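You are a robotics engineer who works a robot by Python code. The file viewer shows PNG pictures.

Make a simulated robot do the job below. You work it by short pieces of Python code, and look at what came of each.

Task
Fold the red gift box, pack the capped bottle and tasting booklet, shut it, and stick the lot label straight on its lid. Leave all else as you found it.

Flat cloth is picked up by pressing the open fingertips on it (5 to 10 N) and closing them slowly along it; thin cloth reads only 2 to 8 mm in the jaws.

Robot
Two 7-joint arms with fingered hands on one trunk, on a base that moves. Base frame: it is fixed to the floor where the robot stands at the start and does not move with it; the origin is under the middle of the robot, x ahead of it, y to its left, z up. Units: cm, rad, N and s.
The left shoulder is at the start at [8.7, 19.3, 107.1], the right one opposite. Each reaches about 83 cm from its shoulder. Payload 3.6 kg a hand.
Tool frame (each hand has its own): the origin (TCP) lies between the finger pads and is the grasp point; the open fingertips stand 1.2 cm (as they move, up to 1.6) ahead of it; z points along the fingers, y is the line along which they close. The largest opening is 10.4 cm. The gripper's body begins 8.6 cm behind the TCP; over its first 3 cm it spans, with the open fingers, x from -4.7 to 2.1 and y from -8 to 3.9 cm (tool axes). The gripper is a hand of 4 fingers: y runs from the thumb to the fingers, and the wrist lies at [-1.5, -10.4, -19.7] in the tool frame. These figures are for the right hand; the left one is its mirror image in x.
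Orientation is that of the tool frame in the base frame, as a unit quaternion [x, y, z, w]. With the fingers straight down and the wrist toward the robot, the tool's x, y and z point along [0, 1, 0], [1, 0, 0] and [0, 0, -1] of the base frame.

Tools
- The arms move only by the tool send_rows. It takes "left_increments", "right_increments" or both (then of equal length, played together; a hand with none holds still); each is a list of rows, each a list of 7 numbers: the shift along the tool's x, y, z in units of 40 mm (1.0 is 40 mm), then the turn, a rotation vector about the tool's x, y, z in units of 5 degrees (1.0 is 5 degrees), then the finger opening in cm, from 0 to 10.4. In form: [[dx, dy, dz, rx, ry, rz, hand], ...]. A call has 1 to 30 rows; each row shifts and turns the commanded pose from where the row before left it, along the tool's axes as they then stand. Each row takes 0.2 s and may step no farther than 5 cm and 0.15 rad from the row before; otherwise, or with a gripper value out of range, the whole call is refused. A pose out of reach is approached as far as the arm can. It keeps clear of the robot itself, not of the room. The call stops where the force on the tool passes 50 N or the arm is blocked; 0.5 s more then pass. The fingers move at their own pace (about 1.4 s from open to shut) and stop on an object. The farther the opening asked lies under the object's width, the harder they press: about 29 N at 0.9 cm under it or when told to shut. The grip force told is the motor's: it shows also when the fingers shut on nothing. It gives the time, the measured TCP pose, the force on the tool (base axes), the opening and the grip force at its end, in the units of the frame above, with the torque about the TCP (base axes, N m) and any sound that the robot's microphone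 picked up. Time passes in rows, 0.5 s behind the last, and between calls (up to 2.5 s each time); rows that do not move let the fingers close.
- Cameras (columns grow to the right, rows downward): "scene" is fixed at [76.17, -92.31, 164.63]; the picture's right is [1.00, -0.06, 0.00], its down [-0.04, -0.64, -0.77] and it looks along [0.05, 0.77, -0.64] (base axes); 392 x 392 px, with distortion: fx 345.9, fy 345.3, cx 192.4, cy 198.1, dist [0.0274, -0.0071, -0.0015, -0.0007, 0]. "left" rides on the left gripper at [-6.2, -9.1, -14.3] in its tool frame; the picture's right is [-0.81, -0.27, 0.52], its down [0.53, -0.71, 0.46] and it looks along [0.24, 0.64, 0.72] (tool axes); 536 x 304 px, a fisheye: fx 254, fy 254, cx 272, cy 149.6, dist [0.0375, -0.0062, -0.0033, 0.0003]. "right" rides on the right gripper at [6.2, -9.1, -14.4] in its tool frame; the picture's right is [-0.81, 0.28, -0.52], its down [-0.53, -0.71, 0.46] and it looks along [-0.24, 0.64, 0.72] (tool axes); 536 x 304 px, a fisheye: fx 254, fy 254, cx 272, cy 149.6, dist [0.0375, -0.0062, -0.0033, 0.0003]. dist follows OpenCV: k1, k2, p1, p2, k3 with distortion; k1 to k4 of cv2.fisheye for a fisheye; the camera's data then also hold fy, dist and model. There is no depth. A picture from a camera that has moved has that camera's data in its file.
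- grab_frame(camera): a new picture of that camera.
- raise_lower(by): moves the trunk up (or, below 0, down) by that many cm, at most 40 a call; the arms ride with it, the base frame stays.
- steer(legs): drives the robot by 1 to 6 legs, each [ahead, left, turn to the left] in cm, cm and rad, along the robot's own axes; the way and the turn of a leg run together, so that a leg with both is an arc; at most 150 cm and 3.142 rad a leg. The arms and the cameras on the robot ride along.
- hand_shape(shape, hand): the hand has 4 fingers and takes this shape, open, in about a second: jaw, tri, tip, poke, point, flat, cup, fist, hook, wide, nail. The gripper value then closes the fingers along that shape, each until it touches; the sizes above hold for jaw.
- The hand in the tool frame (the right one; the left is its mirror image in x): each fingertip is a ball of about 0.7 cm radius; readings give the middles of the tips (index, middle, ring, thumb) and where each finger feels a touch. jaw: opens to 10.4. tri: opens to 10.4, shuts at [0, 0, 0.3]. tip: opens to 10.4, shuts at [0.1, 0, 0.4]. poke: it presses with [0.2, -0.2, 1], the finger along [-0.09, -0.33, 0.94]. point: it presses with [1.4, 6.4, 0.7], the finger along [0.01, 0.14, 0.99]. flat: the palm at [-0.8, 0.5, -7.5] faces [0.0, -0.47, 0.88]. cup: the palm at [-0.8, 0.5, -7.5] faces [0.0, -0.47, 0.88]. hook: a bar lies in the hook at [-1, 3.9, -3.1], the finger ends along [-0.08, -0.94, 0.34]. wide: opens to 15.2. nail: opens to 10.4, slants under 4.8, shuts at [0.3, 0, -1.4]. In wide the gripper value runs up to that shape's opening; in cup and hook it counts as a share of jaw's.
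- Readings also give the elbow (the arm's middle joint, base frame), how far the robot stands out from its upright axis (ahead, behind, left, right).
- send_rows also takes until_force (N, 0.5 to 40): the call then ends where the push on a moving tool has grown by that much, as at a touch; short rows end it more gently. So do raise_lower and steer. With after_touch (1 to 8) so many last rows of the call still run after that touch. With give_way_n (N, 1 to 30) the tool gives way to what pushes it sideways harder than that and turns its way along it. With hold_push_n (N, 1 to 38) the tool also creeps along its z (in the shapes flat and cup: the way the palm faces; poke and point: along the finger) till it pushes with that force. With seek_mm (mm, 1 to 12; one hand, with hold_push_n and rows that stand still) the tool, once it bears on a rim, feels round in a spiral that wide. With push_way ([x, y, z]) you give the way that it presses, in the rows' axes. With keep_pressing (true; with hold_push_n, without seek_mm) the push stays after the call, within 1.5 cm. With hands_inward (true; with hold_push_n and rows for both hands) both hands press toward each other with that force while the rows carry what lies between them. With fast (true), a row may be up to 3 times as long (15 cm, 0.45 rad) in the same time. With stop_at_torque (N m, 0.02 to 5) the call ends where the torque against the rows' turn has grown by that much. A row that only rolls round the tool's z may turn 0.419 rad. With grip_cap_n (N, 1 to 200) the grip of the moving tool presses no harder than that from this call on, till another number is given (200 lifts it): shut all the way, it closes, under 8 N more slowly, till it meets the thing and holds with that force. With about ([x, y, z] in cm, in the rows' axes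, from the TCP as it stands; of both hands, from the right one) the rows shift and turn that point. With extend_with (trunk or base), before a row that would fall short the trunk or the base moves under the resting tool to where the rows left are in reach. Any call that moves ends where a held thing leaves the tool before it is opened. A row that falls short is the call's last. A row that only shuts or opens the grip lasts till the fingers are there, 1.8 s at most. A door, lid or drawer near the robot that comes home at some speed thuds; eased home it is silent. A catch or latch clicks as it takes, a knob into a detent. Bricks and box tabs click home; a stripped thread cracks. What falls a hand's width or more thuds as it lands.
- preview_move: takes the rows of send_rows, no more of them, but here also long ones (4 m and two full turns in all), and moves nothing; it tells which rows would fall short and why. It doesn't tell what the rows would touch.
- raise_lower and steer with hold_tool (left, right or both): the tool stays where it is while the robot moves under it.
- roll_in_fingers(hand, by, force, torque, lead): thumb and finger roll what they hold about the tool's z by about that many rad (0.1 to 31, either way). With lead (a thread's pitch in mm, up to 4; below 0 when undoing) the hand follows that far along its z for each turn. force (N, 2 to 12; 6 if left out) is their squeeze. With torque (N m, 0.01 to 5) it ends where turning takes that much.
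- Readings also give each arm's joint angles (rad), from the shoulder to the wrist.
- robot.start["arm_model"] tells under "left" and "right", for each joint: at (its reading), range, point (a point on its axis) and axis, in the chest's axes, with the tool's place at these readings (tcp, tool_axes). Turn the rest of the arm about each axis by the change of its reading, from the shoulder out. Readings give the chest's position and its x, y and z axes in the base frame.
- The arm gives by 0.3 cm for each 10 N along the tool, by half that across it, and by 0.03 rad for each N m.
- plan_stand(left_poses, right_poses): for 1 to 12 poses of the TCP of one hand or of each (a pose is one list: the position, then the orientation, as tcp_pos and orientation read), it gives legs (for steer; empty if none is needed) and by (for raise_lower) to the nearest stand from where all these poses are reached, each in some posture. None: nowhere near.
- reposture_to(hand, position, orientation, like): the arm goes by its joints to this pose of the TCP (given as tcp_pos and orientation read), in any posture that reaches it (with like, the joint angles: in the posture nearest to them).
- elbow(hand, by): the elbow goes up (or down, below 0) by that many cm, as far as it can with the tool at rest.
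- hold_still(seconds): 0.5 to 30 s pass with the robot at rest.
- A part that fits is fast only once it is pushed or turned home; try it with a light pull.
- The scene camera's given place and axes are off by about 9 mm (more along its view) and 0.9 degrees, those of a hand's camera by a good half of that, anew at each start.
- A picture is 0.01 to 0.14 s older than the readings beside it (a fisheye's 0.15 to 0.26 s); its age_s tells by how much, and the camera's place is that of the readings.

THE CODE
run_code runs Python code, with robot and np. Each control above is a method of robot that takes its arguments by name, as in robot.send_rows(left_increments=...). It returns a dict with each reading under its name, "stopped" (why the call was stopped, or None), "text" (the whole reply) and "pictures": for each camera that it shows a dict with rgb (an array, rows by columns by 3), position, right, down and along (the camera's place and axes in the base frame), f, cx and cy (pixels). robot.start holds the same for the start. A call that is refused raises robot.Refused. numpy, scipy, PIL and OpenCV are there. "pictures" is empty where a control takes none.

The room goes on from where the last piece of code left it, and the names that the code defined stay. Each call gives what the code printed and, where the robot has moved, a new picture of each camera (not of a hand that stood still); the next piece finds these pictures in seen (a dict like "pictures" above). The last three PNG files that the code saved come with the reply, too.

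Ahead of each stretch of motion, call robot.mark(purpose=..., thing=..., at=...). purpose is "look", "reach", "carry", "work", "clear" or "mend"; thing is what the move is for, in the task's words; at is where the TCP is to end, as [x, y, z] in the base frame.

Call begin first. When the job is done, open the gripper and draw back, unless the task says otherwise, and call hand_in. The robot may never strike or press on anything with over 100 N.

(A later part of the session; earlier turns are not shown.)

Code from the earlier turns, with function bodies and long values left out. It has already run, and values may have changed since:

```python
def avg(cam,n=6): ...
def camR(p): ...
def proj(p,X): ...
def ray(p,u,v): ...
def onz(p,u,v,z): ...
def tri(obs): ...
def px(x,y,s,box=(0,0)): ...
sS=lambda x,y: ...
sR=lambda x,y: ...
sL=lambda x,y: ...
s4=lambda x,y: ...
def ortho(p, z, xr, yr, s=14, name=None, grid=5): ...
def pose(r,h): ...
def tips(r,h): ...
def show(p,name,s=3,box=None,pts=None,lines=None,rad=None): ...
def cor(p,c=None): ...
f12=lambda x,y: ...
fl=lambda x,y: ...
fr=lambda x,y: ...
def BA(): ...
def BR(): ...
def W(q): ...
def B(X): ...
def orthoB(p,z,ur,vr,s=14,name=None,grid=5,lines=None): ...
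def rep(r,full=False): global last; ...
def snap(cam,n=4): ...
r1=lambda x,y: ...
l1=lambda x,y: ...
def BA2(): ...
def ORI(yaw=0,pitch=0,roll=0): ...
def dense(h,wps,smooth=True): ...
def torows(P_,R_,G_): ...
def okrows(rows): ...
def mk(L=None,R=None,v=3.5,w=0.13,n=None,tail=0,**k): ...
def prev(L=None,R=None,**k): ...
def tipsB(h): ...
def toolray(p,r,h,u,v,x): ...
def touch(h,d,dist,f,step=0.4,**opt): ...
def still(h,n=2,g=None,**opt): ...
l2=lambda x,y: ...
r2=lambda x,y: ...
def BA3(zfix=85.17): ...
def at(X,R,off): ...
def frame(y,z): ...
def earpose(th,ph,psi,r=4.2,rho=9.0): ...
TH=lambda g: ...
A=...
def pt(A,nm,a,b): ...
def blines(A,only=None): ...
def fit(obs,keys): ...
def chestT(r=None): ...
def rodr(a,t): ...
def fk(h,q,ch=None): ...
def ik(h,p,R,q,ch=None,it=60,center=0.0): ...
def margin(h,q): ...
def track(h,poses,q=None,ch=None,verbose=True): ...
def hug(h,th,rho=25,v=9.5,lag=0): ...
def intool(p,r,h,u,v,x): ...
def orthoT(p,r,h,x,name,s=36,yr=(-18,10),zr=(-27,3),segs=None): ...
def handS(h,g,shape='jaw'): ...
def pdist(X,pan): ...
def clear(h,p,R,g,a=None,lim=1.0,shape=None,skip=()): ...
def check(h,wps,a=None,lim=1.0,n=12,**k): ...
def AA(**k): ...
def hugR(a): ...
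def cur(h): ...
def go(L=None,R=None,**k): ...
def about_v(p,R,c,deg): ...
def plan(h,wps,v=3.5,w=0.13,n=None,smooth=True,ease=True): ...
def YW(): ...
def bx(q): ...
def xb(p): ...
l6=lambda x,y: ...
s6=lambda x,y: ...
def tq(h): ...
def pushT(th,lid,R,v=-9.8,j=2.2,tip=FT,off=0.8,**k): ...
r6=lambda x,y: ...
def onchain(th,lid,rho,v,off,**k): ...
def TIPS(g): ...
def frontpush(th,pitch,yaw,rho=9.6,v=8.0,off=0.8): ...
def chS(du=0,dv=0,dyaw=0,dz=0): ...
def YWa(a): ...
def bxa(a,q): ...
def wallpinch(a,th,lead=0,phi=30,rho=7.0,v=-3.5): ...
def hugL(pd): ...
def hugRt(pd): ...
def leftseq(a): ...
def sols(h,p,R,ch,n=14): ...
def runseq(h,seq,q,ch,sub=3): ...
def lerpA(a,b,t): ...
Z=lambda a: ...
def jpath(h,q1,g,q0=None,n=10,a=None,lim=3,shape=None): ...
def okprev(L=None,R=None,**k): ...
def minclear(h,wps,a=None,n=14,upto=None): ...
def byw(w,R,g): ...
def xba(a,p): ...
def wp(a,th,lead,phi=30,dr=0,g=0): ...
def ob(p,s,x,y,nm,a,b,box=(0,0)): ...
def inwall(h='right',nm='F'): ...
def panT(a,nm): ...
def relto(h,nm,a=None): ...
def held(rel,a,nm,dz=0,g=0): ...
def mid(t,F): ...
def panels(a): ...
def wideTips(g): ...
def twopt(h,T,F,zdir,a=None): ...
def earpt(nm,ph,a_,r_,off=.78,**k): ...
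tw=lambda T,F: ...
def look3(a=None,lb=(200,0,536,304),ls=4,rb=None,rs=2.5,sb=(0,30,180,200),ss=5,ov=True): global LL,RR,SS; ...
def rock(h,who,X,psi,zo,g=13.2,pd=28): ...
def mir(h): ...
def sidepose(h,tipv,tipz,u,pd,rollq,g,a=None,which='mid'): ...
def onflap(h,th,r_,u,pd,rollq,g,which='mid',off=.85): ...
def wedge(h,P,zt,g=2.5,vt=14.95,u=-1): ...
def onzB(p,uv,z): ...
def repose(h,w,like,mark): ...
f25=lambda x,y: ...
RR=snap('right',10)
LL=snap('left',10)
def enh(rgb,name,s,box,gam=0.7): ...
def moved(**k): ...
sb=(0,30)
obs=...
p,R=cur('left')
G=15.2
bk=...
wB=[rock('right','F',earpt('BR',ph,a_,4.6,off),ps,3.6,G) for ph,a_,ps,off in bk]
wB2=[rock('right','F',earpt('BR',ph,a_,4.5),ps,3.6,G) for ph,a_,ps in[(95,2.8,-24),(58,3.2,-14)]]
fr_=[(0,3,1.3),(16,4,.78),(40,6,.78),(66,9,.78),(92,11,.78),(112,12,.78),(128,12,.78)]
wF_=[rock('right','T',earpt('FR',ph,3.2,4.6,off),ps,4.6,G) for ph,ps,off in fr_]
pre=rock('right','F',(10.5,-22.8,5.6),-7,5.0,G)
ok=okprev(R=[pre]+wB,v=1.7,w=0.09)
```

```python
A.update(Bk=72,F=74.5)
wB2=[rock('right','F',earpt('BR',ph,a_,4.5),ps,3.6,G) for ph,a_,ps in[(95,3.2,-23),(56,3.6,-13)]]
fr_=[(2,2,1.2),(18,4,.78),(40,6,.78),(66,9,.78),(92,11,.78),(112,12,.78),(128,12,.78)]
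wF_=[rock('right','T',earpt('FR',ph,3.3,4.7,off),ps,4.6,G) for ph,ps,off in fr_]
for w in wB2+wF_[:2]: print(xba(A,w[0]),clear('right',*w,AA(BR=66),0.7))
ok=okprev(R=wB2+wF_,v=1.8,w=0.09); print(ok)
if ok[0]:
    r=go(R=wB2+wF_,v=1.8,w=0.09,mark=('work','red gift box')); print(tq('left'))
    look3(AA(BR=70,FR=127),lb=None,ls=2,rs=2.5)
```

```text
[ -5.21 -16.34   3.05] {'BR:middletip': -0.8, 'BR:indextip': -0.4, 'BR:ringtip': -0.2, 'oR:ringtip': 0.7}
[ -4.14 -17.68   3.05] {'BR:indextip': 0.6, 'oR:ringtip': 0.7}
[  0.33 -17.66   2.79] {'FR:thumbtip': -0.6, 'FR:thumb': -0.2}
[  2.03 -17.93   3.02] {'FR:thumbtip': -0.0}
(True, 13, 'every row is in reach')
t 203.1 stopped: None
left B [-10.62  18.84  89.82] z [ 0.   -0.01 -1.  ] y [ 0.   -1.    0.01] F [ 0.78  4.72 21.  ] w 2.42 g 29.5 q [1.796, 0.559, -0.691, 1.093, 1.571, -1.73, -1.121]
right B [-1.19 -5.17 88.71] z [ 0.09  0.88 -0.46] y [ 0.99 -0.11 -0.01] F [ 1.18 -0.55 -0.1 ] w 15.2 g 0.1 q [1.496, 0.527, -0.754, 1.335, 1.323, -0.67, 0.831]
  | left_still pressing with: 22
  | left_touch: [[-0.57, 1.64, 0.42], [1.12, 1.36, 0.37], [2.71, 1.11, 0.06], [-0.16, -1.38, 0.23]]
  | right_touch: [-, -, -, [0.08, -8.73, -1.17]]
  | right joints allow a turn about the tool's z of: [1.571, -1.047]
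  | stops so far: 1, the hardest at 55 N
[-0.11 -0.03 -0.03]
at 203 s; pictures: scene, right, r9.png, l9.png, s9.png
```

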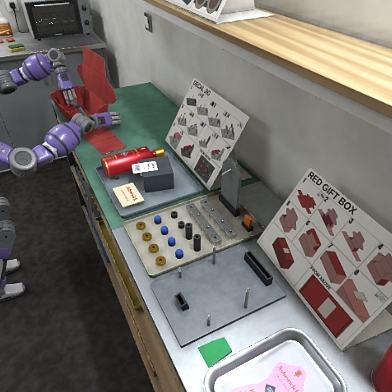

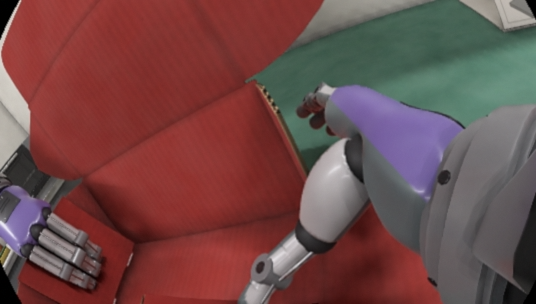

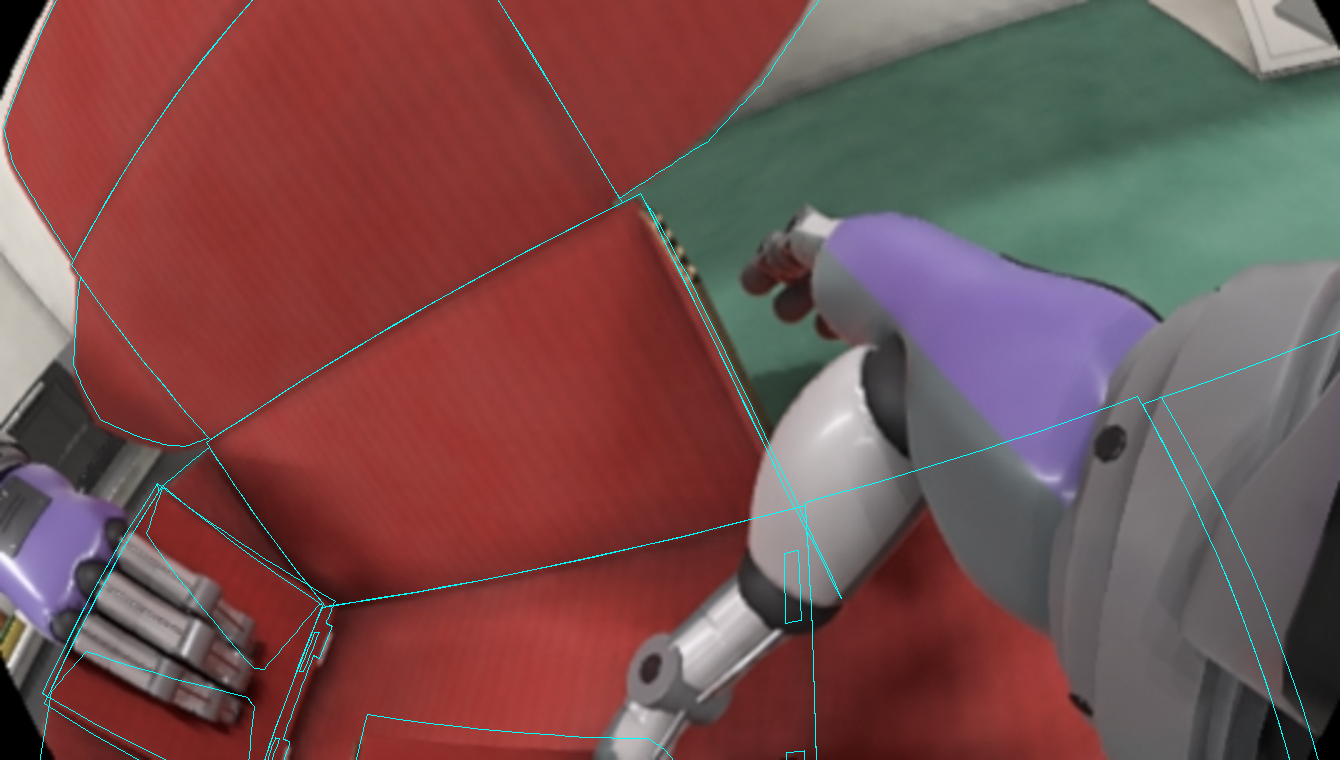

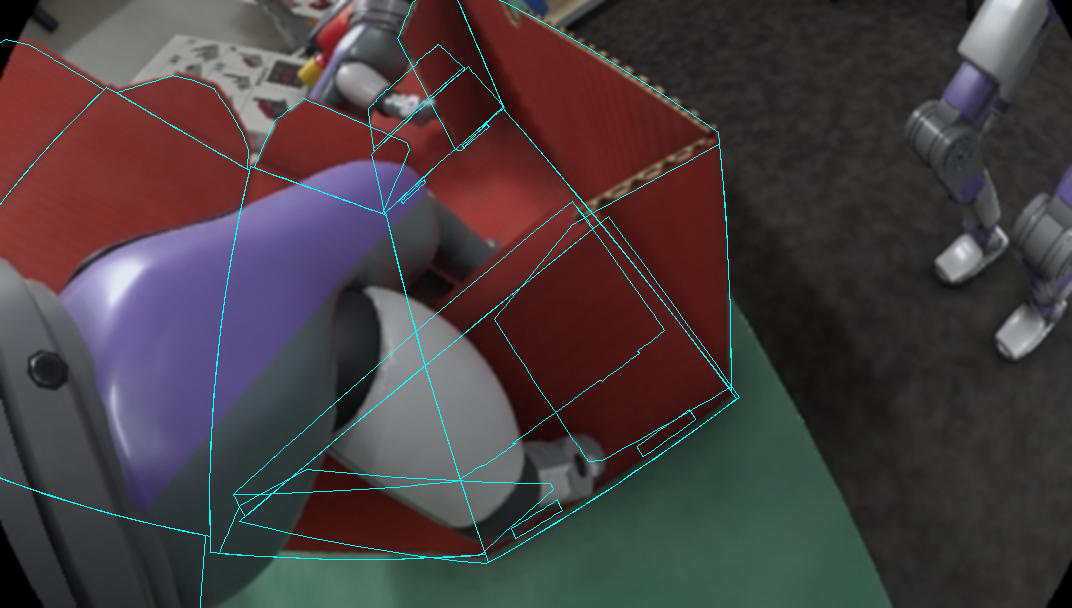

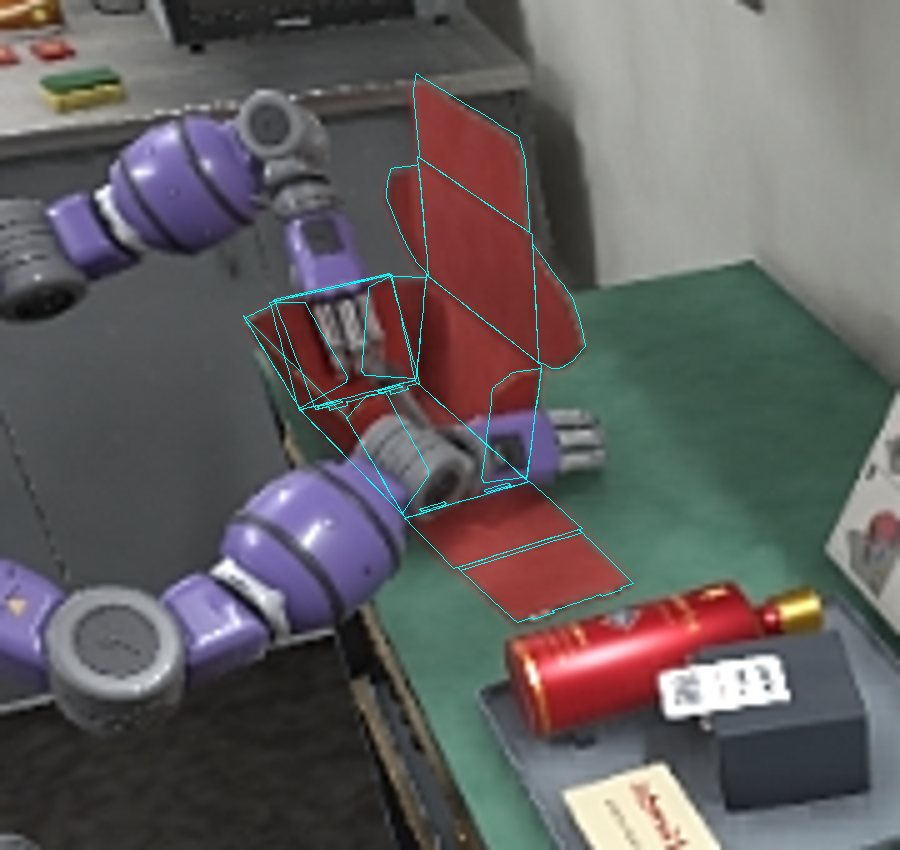

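```python
A.update(Bk=73,F=75,BR=68,FR=68)
hk=[rock('right','T',earpt('FR',95,3.8,4.7),9,5.2,G,26),rock('right','T',earpt('FR',54,4.6,4.7),-3,6.0,G,22),rock('right','F',(9.9,-13.6,6.4),-13,5.7,G,18),rock('right','F',(9.4,-12.3,6.4),-15,5.7,G,15),rock('right','F',(7.75,-12.3,6.4),-14,5.7,G,15),rock('right','F',(7.7,-12.4,6.4),-8,5.7,G,15),rock('right','F',(7.8,-12.5,6.4),-2.5,5.7,G,15)]
for w,b in zip(hk,(73,73,73,73,85,85,85)):
    tp=[xba(A,w[0]+w[1].apply(t)).round(1).tolist() for t in wideTips(G)[[0,3]]]; print(tp,clear('right',*w,AA(Bk=b),0.6))
ok=okprev(R=hk,v=1.6,w=0.08); print(ok)
if ok[0]:
    r=go(R=hk[:3]+[(*w,1.5) for w in hk[3:]],v=1.6,w=0.08,mark=('work','red gift box')); print(tq('left'),[xba(A,t) for t in tipsB('right')])
    look3(AA(Bk=85),lb=None,ls=2.5,rs=2.5)
```

```text
[[13.8, -16.8, 5.2], [-2.6, -14.2, 4.9]] {'FR:thumb': -0.3, 'FR:thumbtip': -0.2}
[[12.5, -16.3, 6.0], [-4.2, -17.2, 5.3]] {}
[[9.9, -13.6, 6.4], [-6.3, -17.3, 5.7]] {'B:indextip': 0.4, 'BR:indextip': 0.4}
[[9.4, -12.3, 6.4], [-6.7, -16.6, 5.7]] {'B:indextip': -0.5, 'BR:indextip': -0.5}
[[7.8, -12.3, 6.4], [-8.4, -16.3, 5.7]] {'B:indextip': -0.7, 'B:middletip': 0.4, 'B:ringtip': 0.5, 'BR:indextip': -0.7, 'BR:middletip': 0.5, 'BR:ringtip': 0.5}
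[[7.7, -12.4, 6.4], [-8.8, -14.7, 5.7]] {'F:thumbtip': 0.5, 'FR:thumbtip': 0.5, 'B:indextip': -0.7, 'B:middletip': 0.2, 'B:ringtip': 0.3, 'BR:indextip': -0.7, 'BR:middletip': 0.3, 'BR:ringtip': 0.3}
[[7.8, -12.5, 6.4], [-8.8, -13.2, 5.7]] {'F:thumbtip': -0.5, 'F:thumb': 0.3, 'FR:thumbtip': -0.5, 'FR:thumb': -0.1, 'B:indextip': -0.6, 'B:middletip': 0.2, 'B:ringtip': 0.3, 'BR:indextip': -0.8, 'BR:middletip': 0.2, 'BR:ringtip': 0.3}
(True, 13, 'every row is in reach')
t 206.7 stopped: None
left B [-10.82  18.72  89.89] z [ 0.   -0.01 -1.  ] y [-0.   -1.    0.01] F [-2.64  5.21 20.6 ] w 2.41 g 28.6 q [1.794, 0.56, -0.691, 1.093, 1.573, -1.733, -1.124]
right B [-6.99 -5.94 90.58] z [-0.14  0.96 -0.26] y [0.99 0.14 0.01] F [  1.29 -12.09  -0.6 ] w 15.16 g 0.1 q [1.361, 0.548, -0.574, 1.339, 1.843, -0.831, 0.365]
  | left_still pressing with: 22
  | left_touch: [[-0.58, 1.48, 0.44], [1.1, 1.35, 0.35], [2.68, 1.23, 0.1], [0.03, -1.42, 0.18]]
  | right_touch: [[1.05, 7.2, -3.01], -, -, [0.1, -8.62, -1.11]]
  | right joints allow a turn about the tool's z of: [1.92, -1.047]
  | stops so far: 1, the hardest at 55 N
[-0.12 -0.02 -0.13] [array([  7.67, -13.06,   6.39]), array([  7.98, -13.48,   4.75]), array([  7.93, -14.26,   3.21]), array([ -8.82, -13.95,   5.75])]
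at 207 s; pictures: scene, right, r9.png, l9.png, s9.png
```

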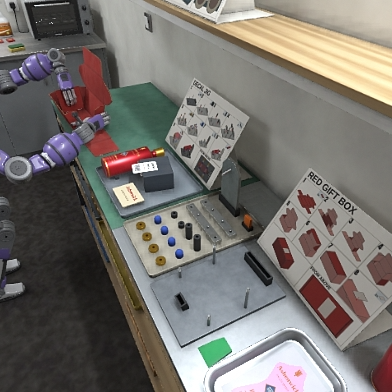

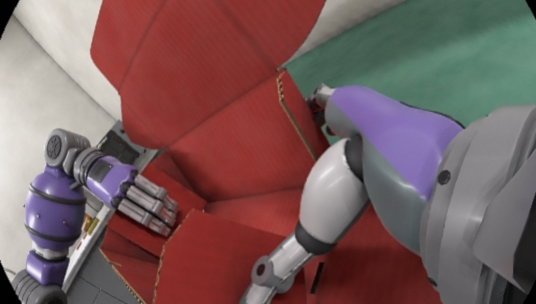

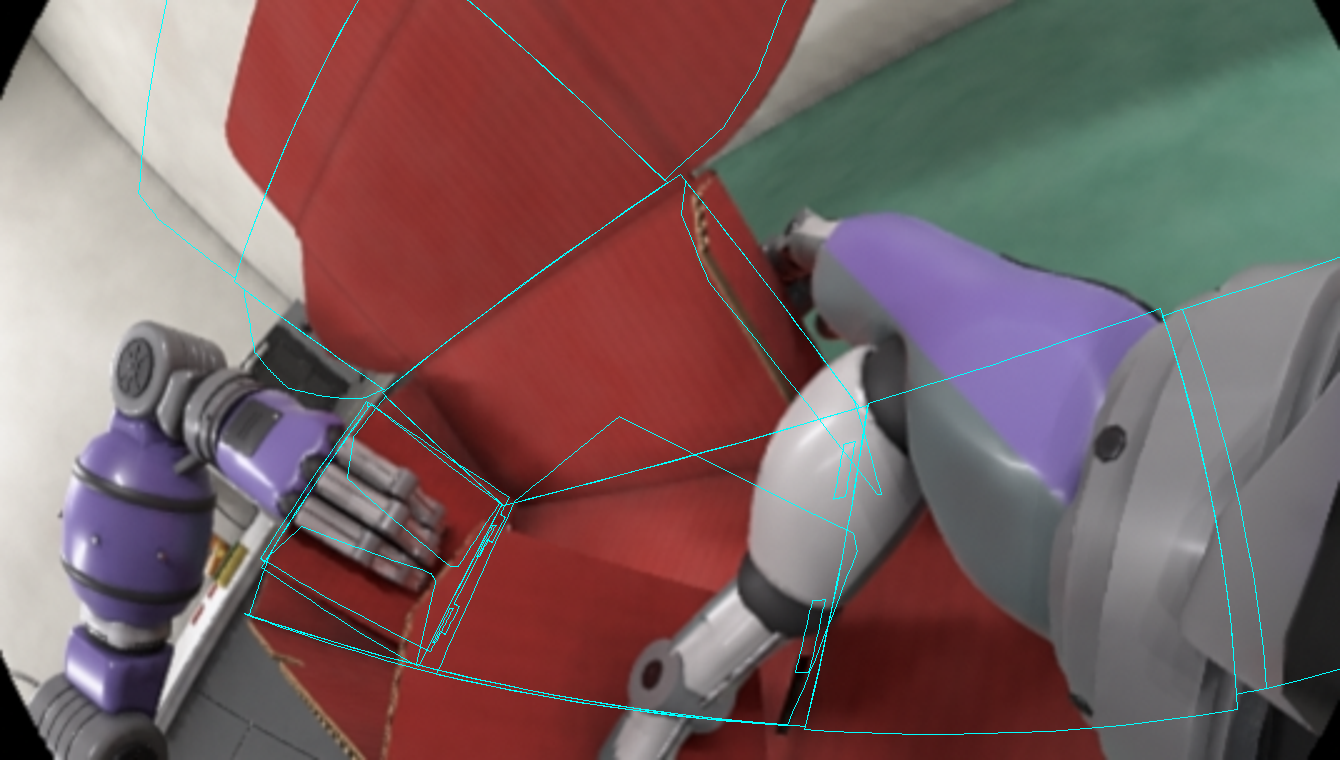

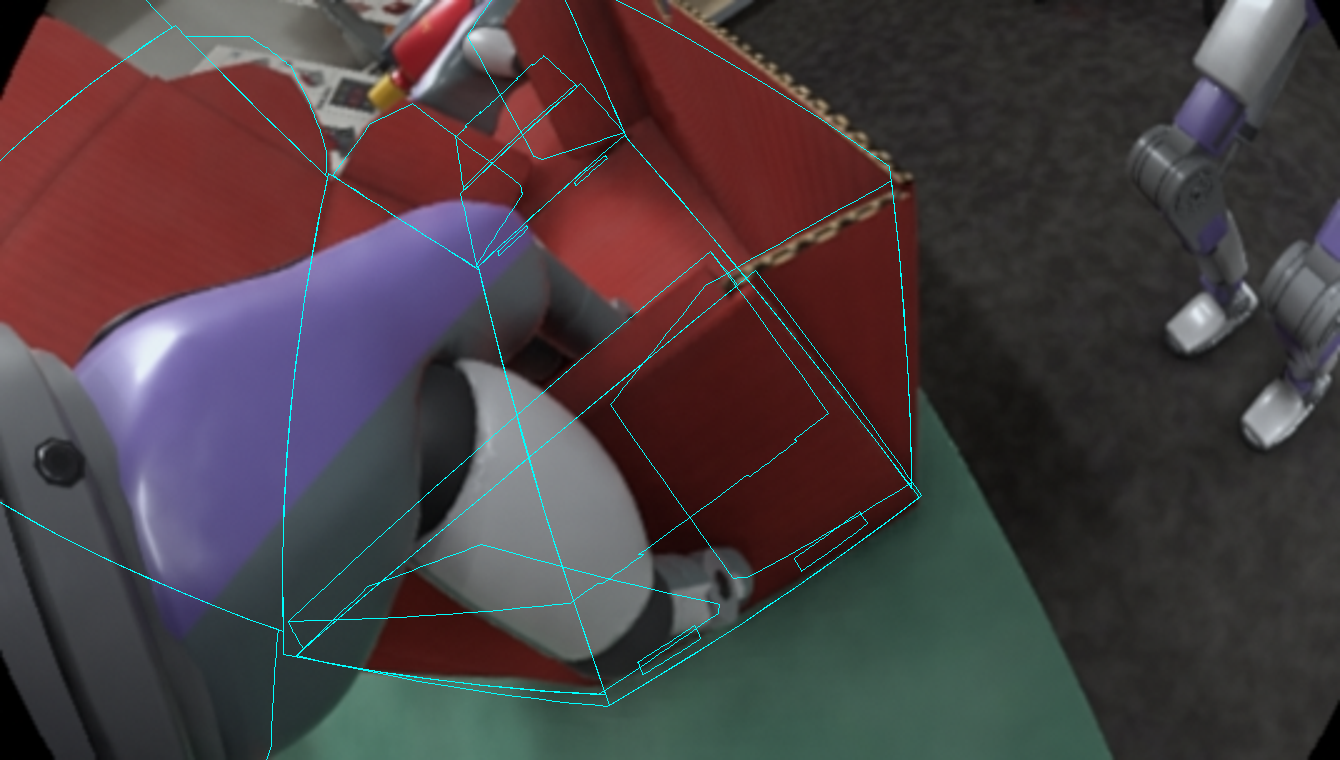

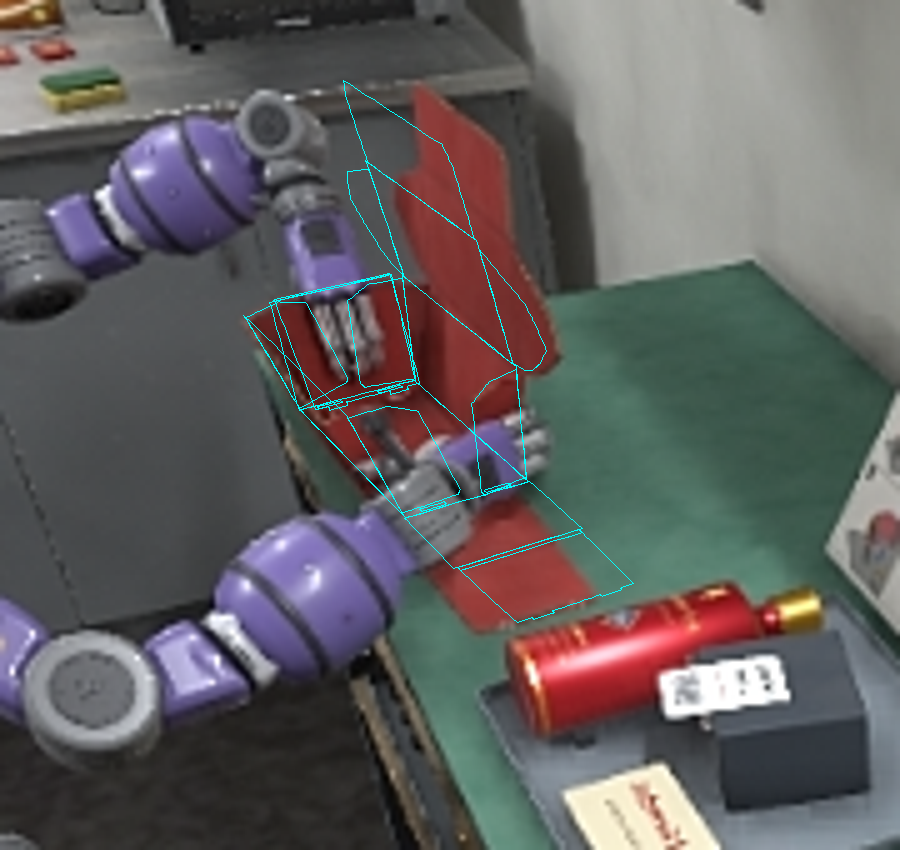

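```python
p,R=cur('right')
r=go(R=[(p+YWa(A).apply([0.2,-2.2,-0.6]),R,G)],v=1.2,mark=('mend','red gift box'))
A.update(du=-9,dv=6,yaw=2.5,Bk=73,F=74)
look3(lb=None,ls=2.5,rs=2.5)
```

```text
t 208.7 stopped: None
left B [-10.81  18.73  89.88] z [ 0.   -0.01 -1.  ] y [-0.01 -1.    0.01] F [-3.08  3.32 21.5 ] w 2.41 g 28.9 q [1.794, 0.559, -0.691, 1.093, 1.573, -1.731, -1.124]
right B [-6.82 -7.43 89.62] z [-0.13  0.96 -0.26] y [0.99 0.14 0.01] F [ 0.86 -0.51 -0.4 ] w 15.19 g 0.0 q [1.351, 0.55, -0.545, 1.293, 1.869, -0.859, 0.302]
  | left_still pressing with: 22
  | left_touch: [[-0.59, 1.52, 0.38], [1.16, 1.37, 0.36], [2.61, 1.11, 0.11], [0.03, -1.38, 0.22]]
  | right joints allow a turn about the tool's z of: [1.745, -0.873]
  | stops so far: 1, the hardest at 55 N
at 209 s; pictures: scene, right, r9.png, l9.png, s9.png
```

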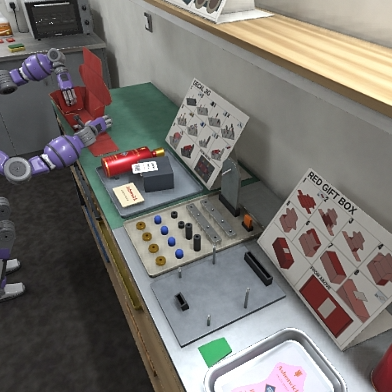

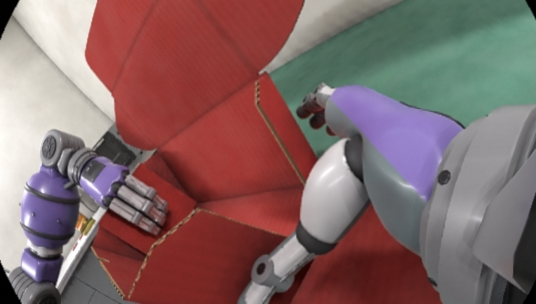

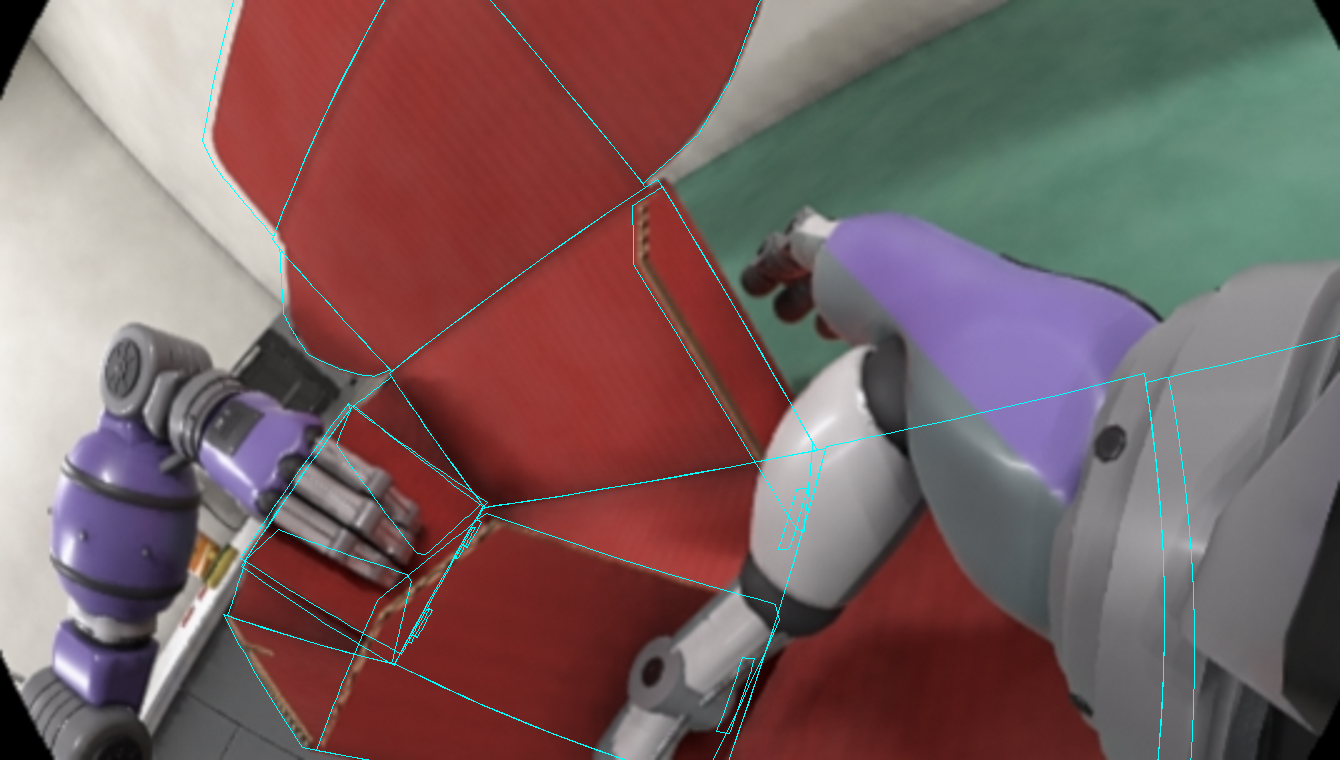

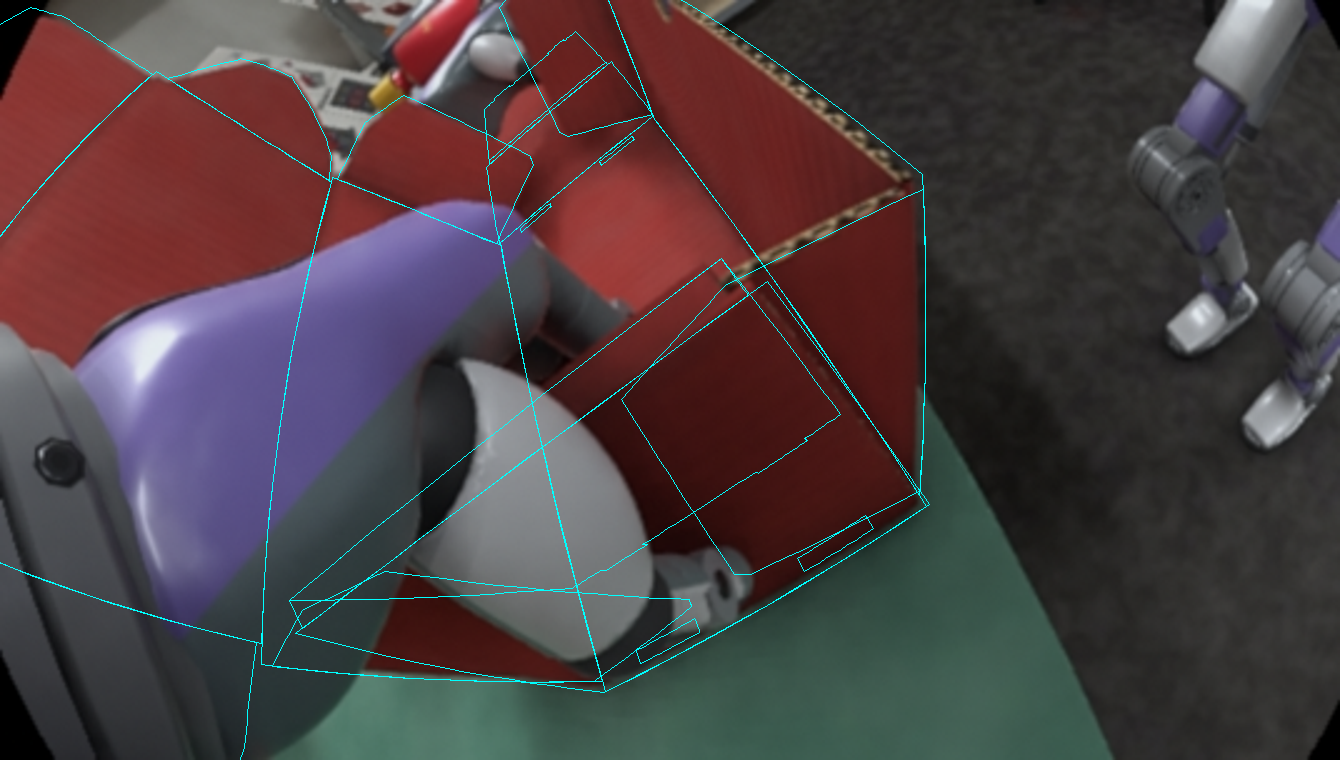

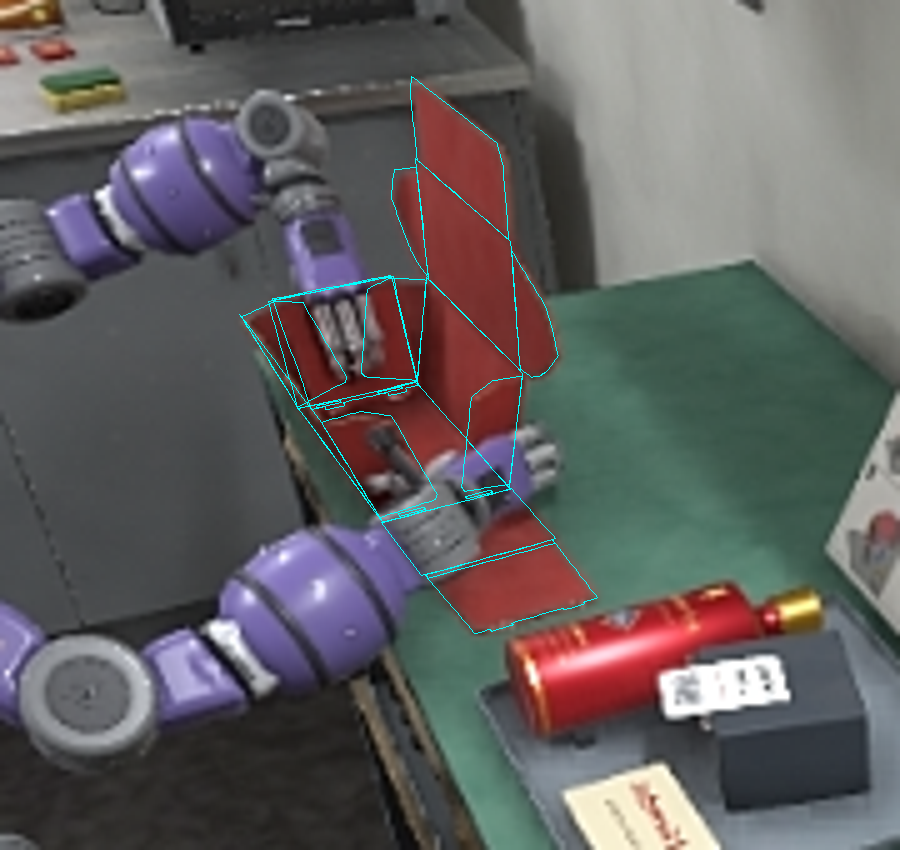

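```python
A.update(du=-8.88,dv=5.95,yaw=2.5,F=74.3,Bk=72.7)
def hugpose(vt,hh,g,pd=30,du=0.0,psi=0.0,dh=0.0):
    L_=np.sqrt((g+1.44)**2+.38); return rock('right','F',(du+L_/2,-vt,hh+dh/2),psi,hh-dh/2,g,pd)
e0=hugpose(15.6,3.9,G,28,0.05); e1=hugpose(13.0,3.7,G,28,0.05)
print(clear('right',*e0,A,.6),clear('right',*e1,A,.6))
r=go(R=[e0],v=1.5,w=0.09,mark=('reach','red gift box'))
r=go(R=[e1],v=0.5,ease=False,until_force=5,mark=('reach','red gift box')); print(tq('left'),[xba(A,t) for t in tipsB('right')])
look3(lb=None,ls=2,rs=2.5)
```

```text
{'table:ringtip': 0.4} {'F:thumbtip': -0.6, 'F:thumb': 0.1, 'FR:thumbtip': -0.6, 'FR:thumb': -0.4, 'B:indextip': -0.5, 'B:middletip': 0.4, 'BR:indextip': -0.6, 'BR:middletip': 0.4, 'BR:index': 0.5, 'table:ringtip': 0.2}
t 210.2 stopped: None
left B [-10.81  18.73  89.88] z [ 0.   -0.01 -1.  ] y [-0.01 -1.    0.01] F [-1.86  2.64 21.1 ] w 2.41 g 28.5 q [1.794, 0.559, -0.691, 1.093, 1.573, -1.731, -1.124]
right B [-8.17 -8.36 88.25] z [-0.03  0.88 -0.47] y [ 1.    0.02 -0.03] F [0.04 0.09 0.6 ] w 15.19 g 0.2 q [1.37, 0.712, -0.691, 1.548, 1.536, -0.749, 0.693]
  | left_still pressing with: 22
  | left_touch: [[-0.62, 1.54, 0.37], [1.08, 1.34, 0.33], [2.61, 1.19, 0.13], [0.02, -1.39, 0.28]]
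  | right joints allow a turn about the tool's z of: [2.094, -1.396]
  | stops so far: 1, the hardest at 55 N
t 211.8 stopped: stopped in row 6 (right hand): the force on the tool changed by as much as was asked; the commanded pose now lies on the row's line, as far along as the tool got
left B [-10.81  18.73  89.87] z [ 0.   -0.01 -1.  ] y [-0.   -1.    0.01] F [-1.75  3.8  20.5 ] w 2.41 g 29.4 q [1.794, 0.559, -0.691, 1.093, 1.573, -1.731, -1.124]
right B [-8.12 -6.93 88.15] z [-0.04  0.88 -0.47] y [ 1.    0.03 -0.03] F [-0.91 -2.89 -0.9 ] w 15.19 g 0.1 q [1.377, 0.688, -0.71, 1.553, 1.494, -0.745, 0.728]
  | left_still pressing with: 22
  | left_touch: [[-0.59, 1.39, 0.42], [1.14, 1.43, 0.29], [2.69, 1.17, 0.1], [0.01, -1.36, 0.2]]
  | right_touch: [-, -, -, [0.23, -7.42, -1.46]]
  | right joints allow a turn about the tool's z of: [2.094, -1.396]
  | stops so far: 1, the hardest at 55 N
  | stopped in row 6 (right hand): the force on the tool changed by as much as was asked; the commanded pose now lies on the row's line, as far along as the tool got
[-0.12 -0.01 -0.16] [array([  8.44, -14.03,   3.92]), array([  8.5 , -14.76,   2.38]), array([  8.35, -15.87,   1.07]), array([ -8.13, -14.  ,   3.97])]
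at 212 s; pictures: scene, right, r9.png, l9.png, s9.png
```

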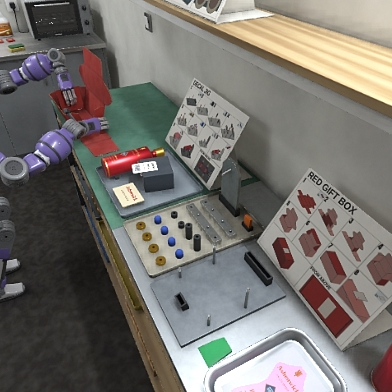

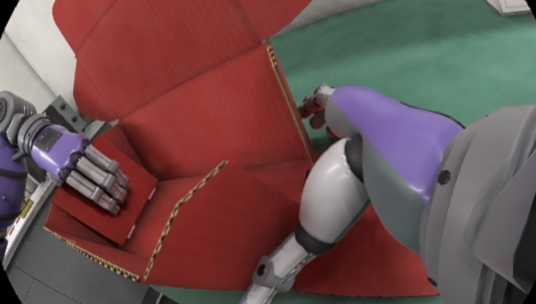

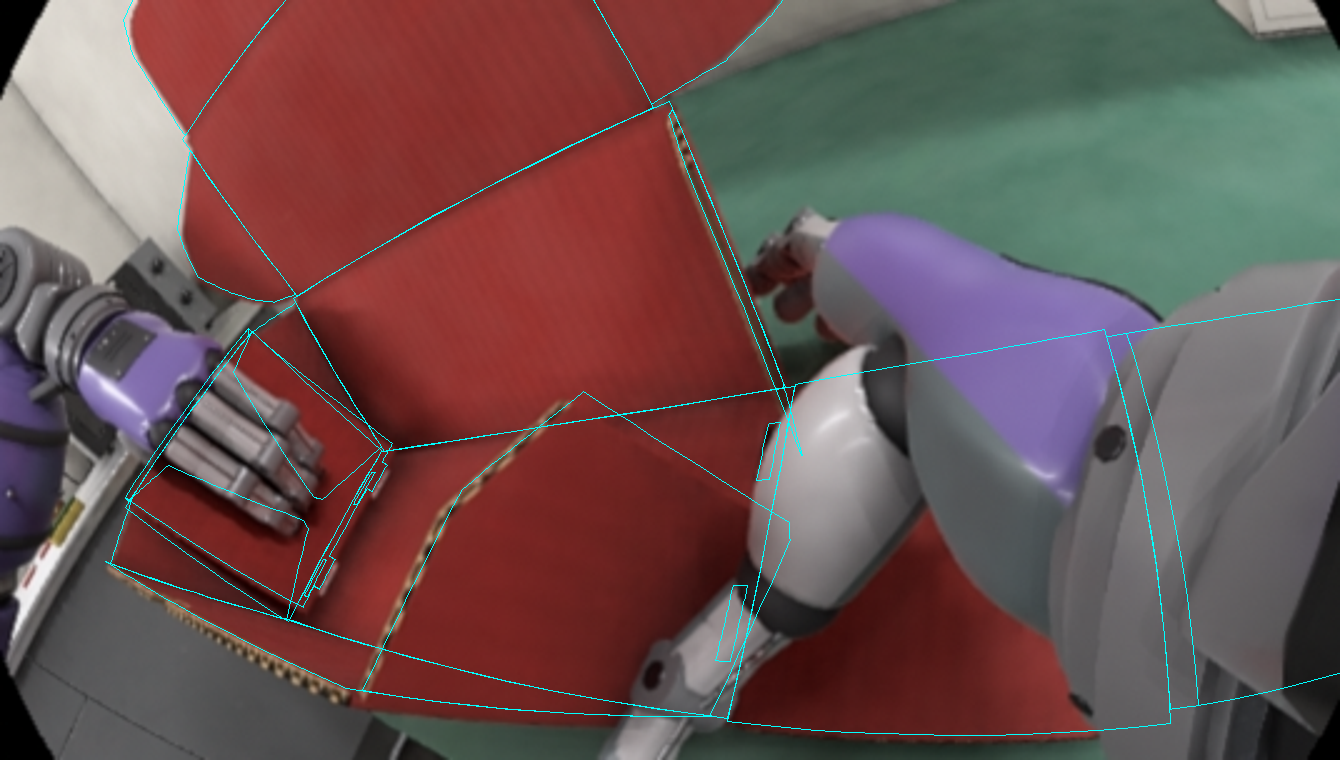

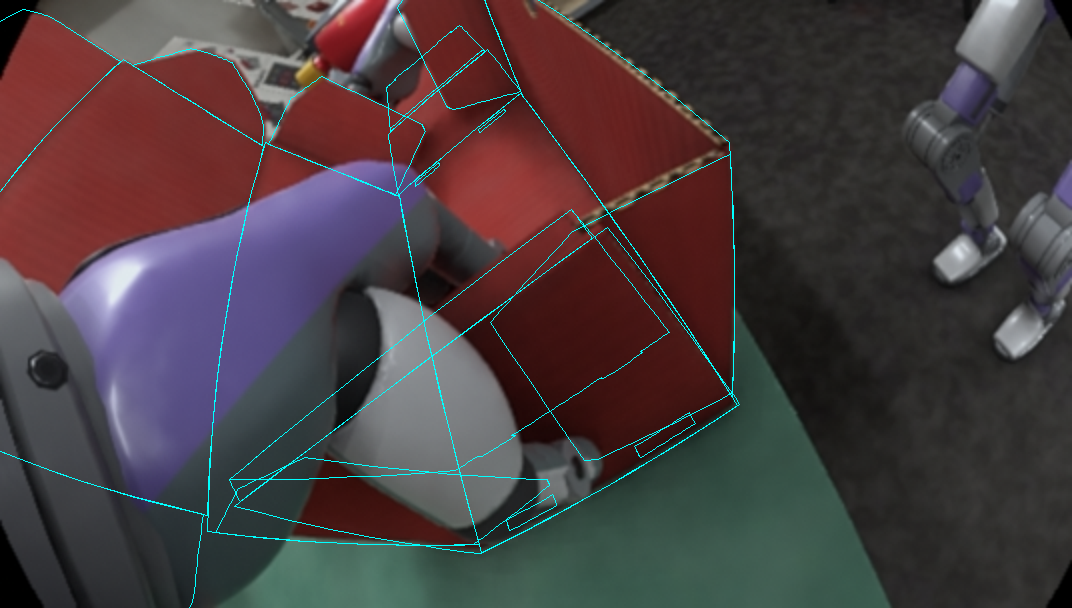

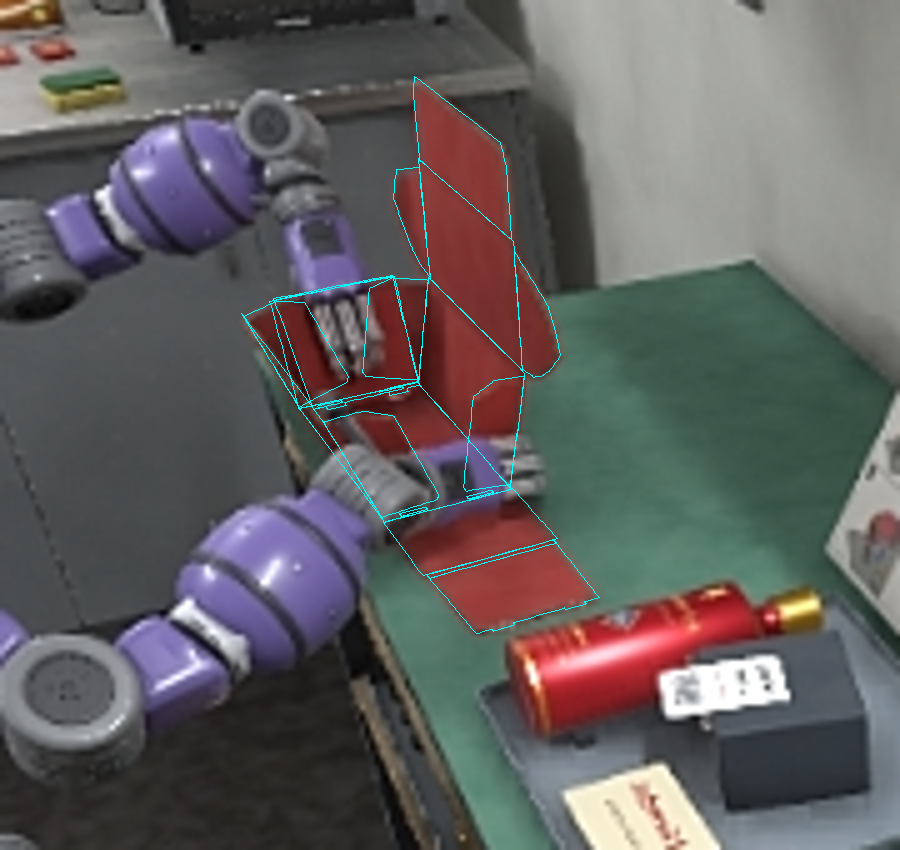

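```python
r=go(R=[hugpose(13.85,3.8,G,28,-0.2),hugpose(13.1,3.8,G,28,-0.15)],v=0.4,ease=False,until_force=6,mark=('reach','red gift box')); print([xba(A,t) for t in tipsB('right')])
p,R=cur('left'); robot.mark(purpose='work',thing='red gift box',at=[round(float(x),1) for x in W(cur('right')[0])])
r=go(L=[(p+YWa(A).apply([0,-0.4,0.45]),R,3.5,3)],ease=False); print([xba(A,t) for t in tipsB('left')])
look3(lb=None,ls=2,rs=2.5)
```

```text
t 213.3 stopped: stopped in row 4 (right hand): the force on the tool changed by as much as was asked; the commanded pose now lies on the row's line, as far along as the tool got
left B [-10.81  18.74  89.87] z [ 0.   -0.01 -1.  ] y [-0.   -1.    0.01] F [-1.89  3.98 20.1 ] w 2.39 g 29.2 q [1.794, 0.559, -0.691, 1.093, 1.573, -1.731, -1.124]
right B [-8.59 -6.84 87.92] z [-0.04  0.88 -0.47] y [ 1.    0.03 -0.04] F [-0.31 -3.5  -1.  ] w 15.2 g 0.0 q [1.367, 0.689, -0.707, 1.567, 1.489, -0.74, 0.737]
  | left_still pressing with: 22
  | left_touch: [[-0.64, 1.47, 0.43], [1.1, 1.47, 0.29], [2.76, 1.3, 0.05], [0.04, -1.42, 0.18]]
  | right_touch: [[0.85, 7.74, -1.52], -, -, [0.38, -7.05, -1.77]]
  | right joints allow a turn about the tool's z of: [2.094, -1.396]
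  | stops so far: 1, the hardest at 55 N
  | stopped in row 4 (right hand): the force on the tool changed by as much as was asked; the commanded pose now lies on the row's line, as far along as the tool got
[array([  8.03, -13.95,   3.71]), array([  8.03, -14.62,   2.11]), array([  7.88, -15.72,   0.8 ]), array([ -8.62, -14.08,   3.79])]
t 214.3 stopped: None
left B [-10.68  18.32  89.12] z [-0. -0. -1.] y [ 0. -1.  0.] F [-0.2   2.41  1.7 ] w 3.73 g 0.1 q [1.784, 0.552, -0.693, 1.1, 1.566, -1.723, -1.112]
right B [-8.47 -6.88 87.83] z [-0.04  0.88 -0.47] y [ 1.    0.03 -0.04] F [-0.54 -3.5   0.7 ] w 15.14 g 0.0 q [1.363, 0.693, -0.707, 1.574, 1.482, -0.737, 0.745]
  | left_touch: [[-0.59, 1.86, 0.6], [1.13, 1.66, 0.43], -, [0.03, -1.9, 0.28]]
  | right_touch: [[0.94, 7.56, -1.49], -, -, [0.43, -7.11, -1.68]]
  | left joints allow a turn about the tool's z of: [0.698, -4.014]
  | stops so far: 1, the hardest at 55 N
[array([-1.97, 10.13,  3.56]), array([-0.32, 10.1 ,  3.74]), array([ 1.37, 10.13,  3.96]), array([-1.11, 14.94,  3.71])]
at 215 s; pictures: scene, right, left, r9.png, l9.png, s9.png
```

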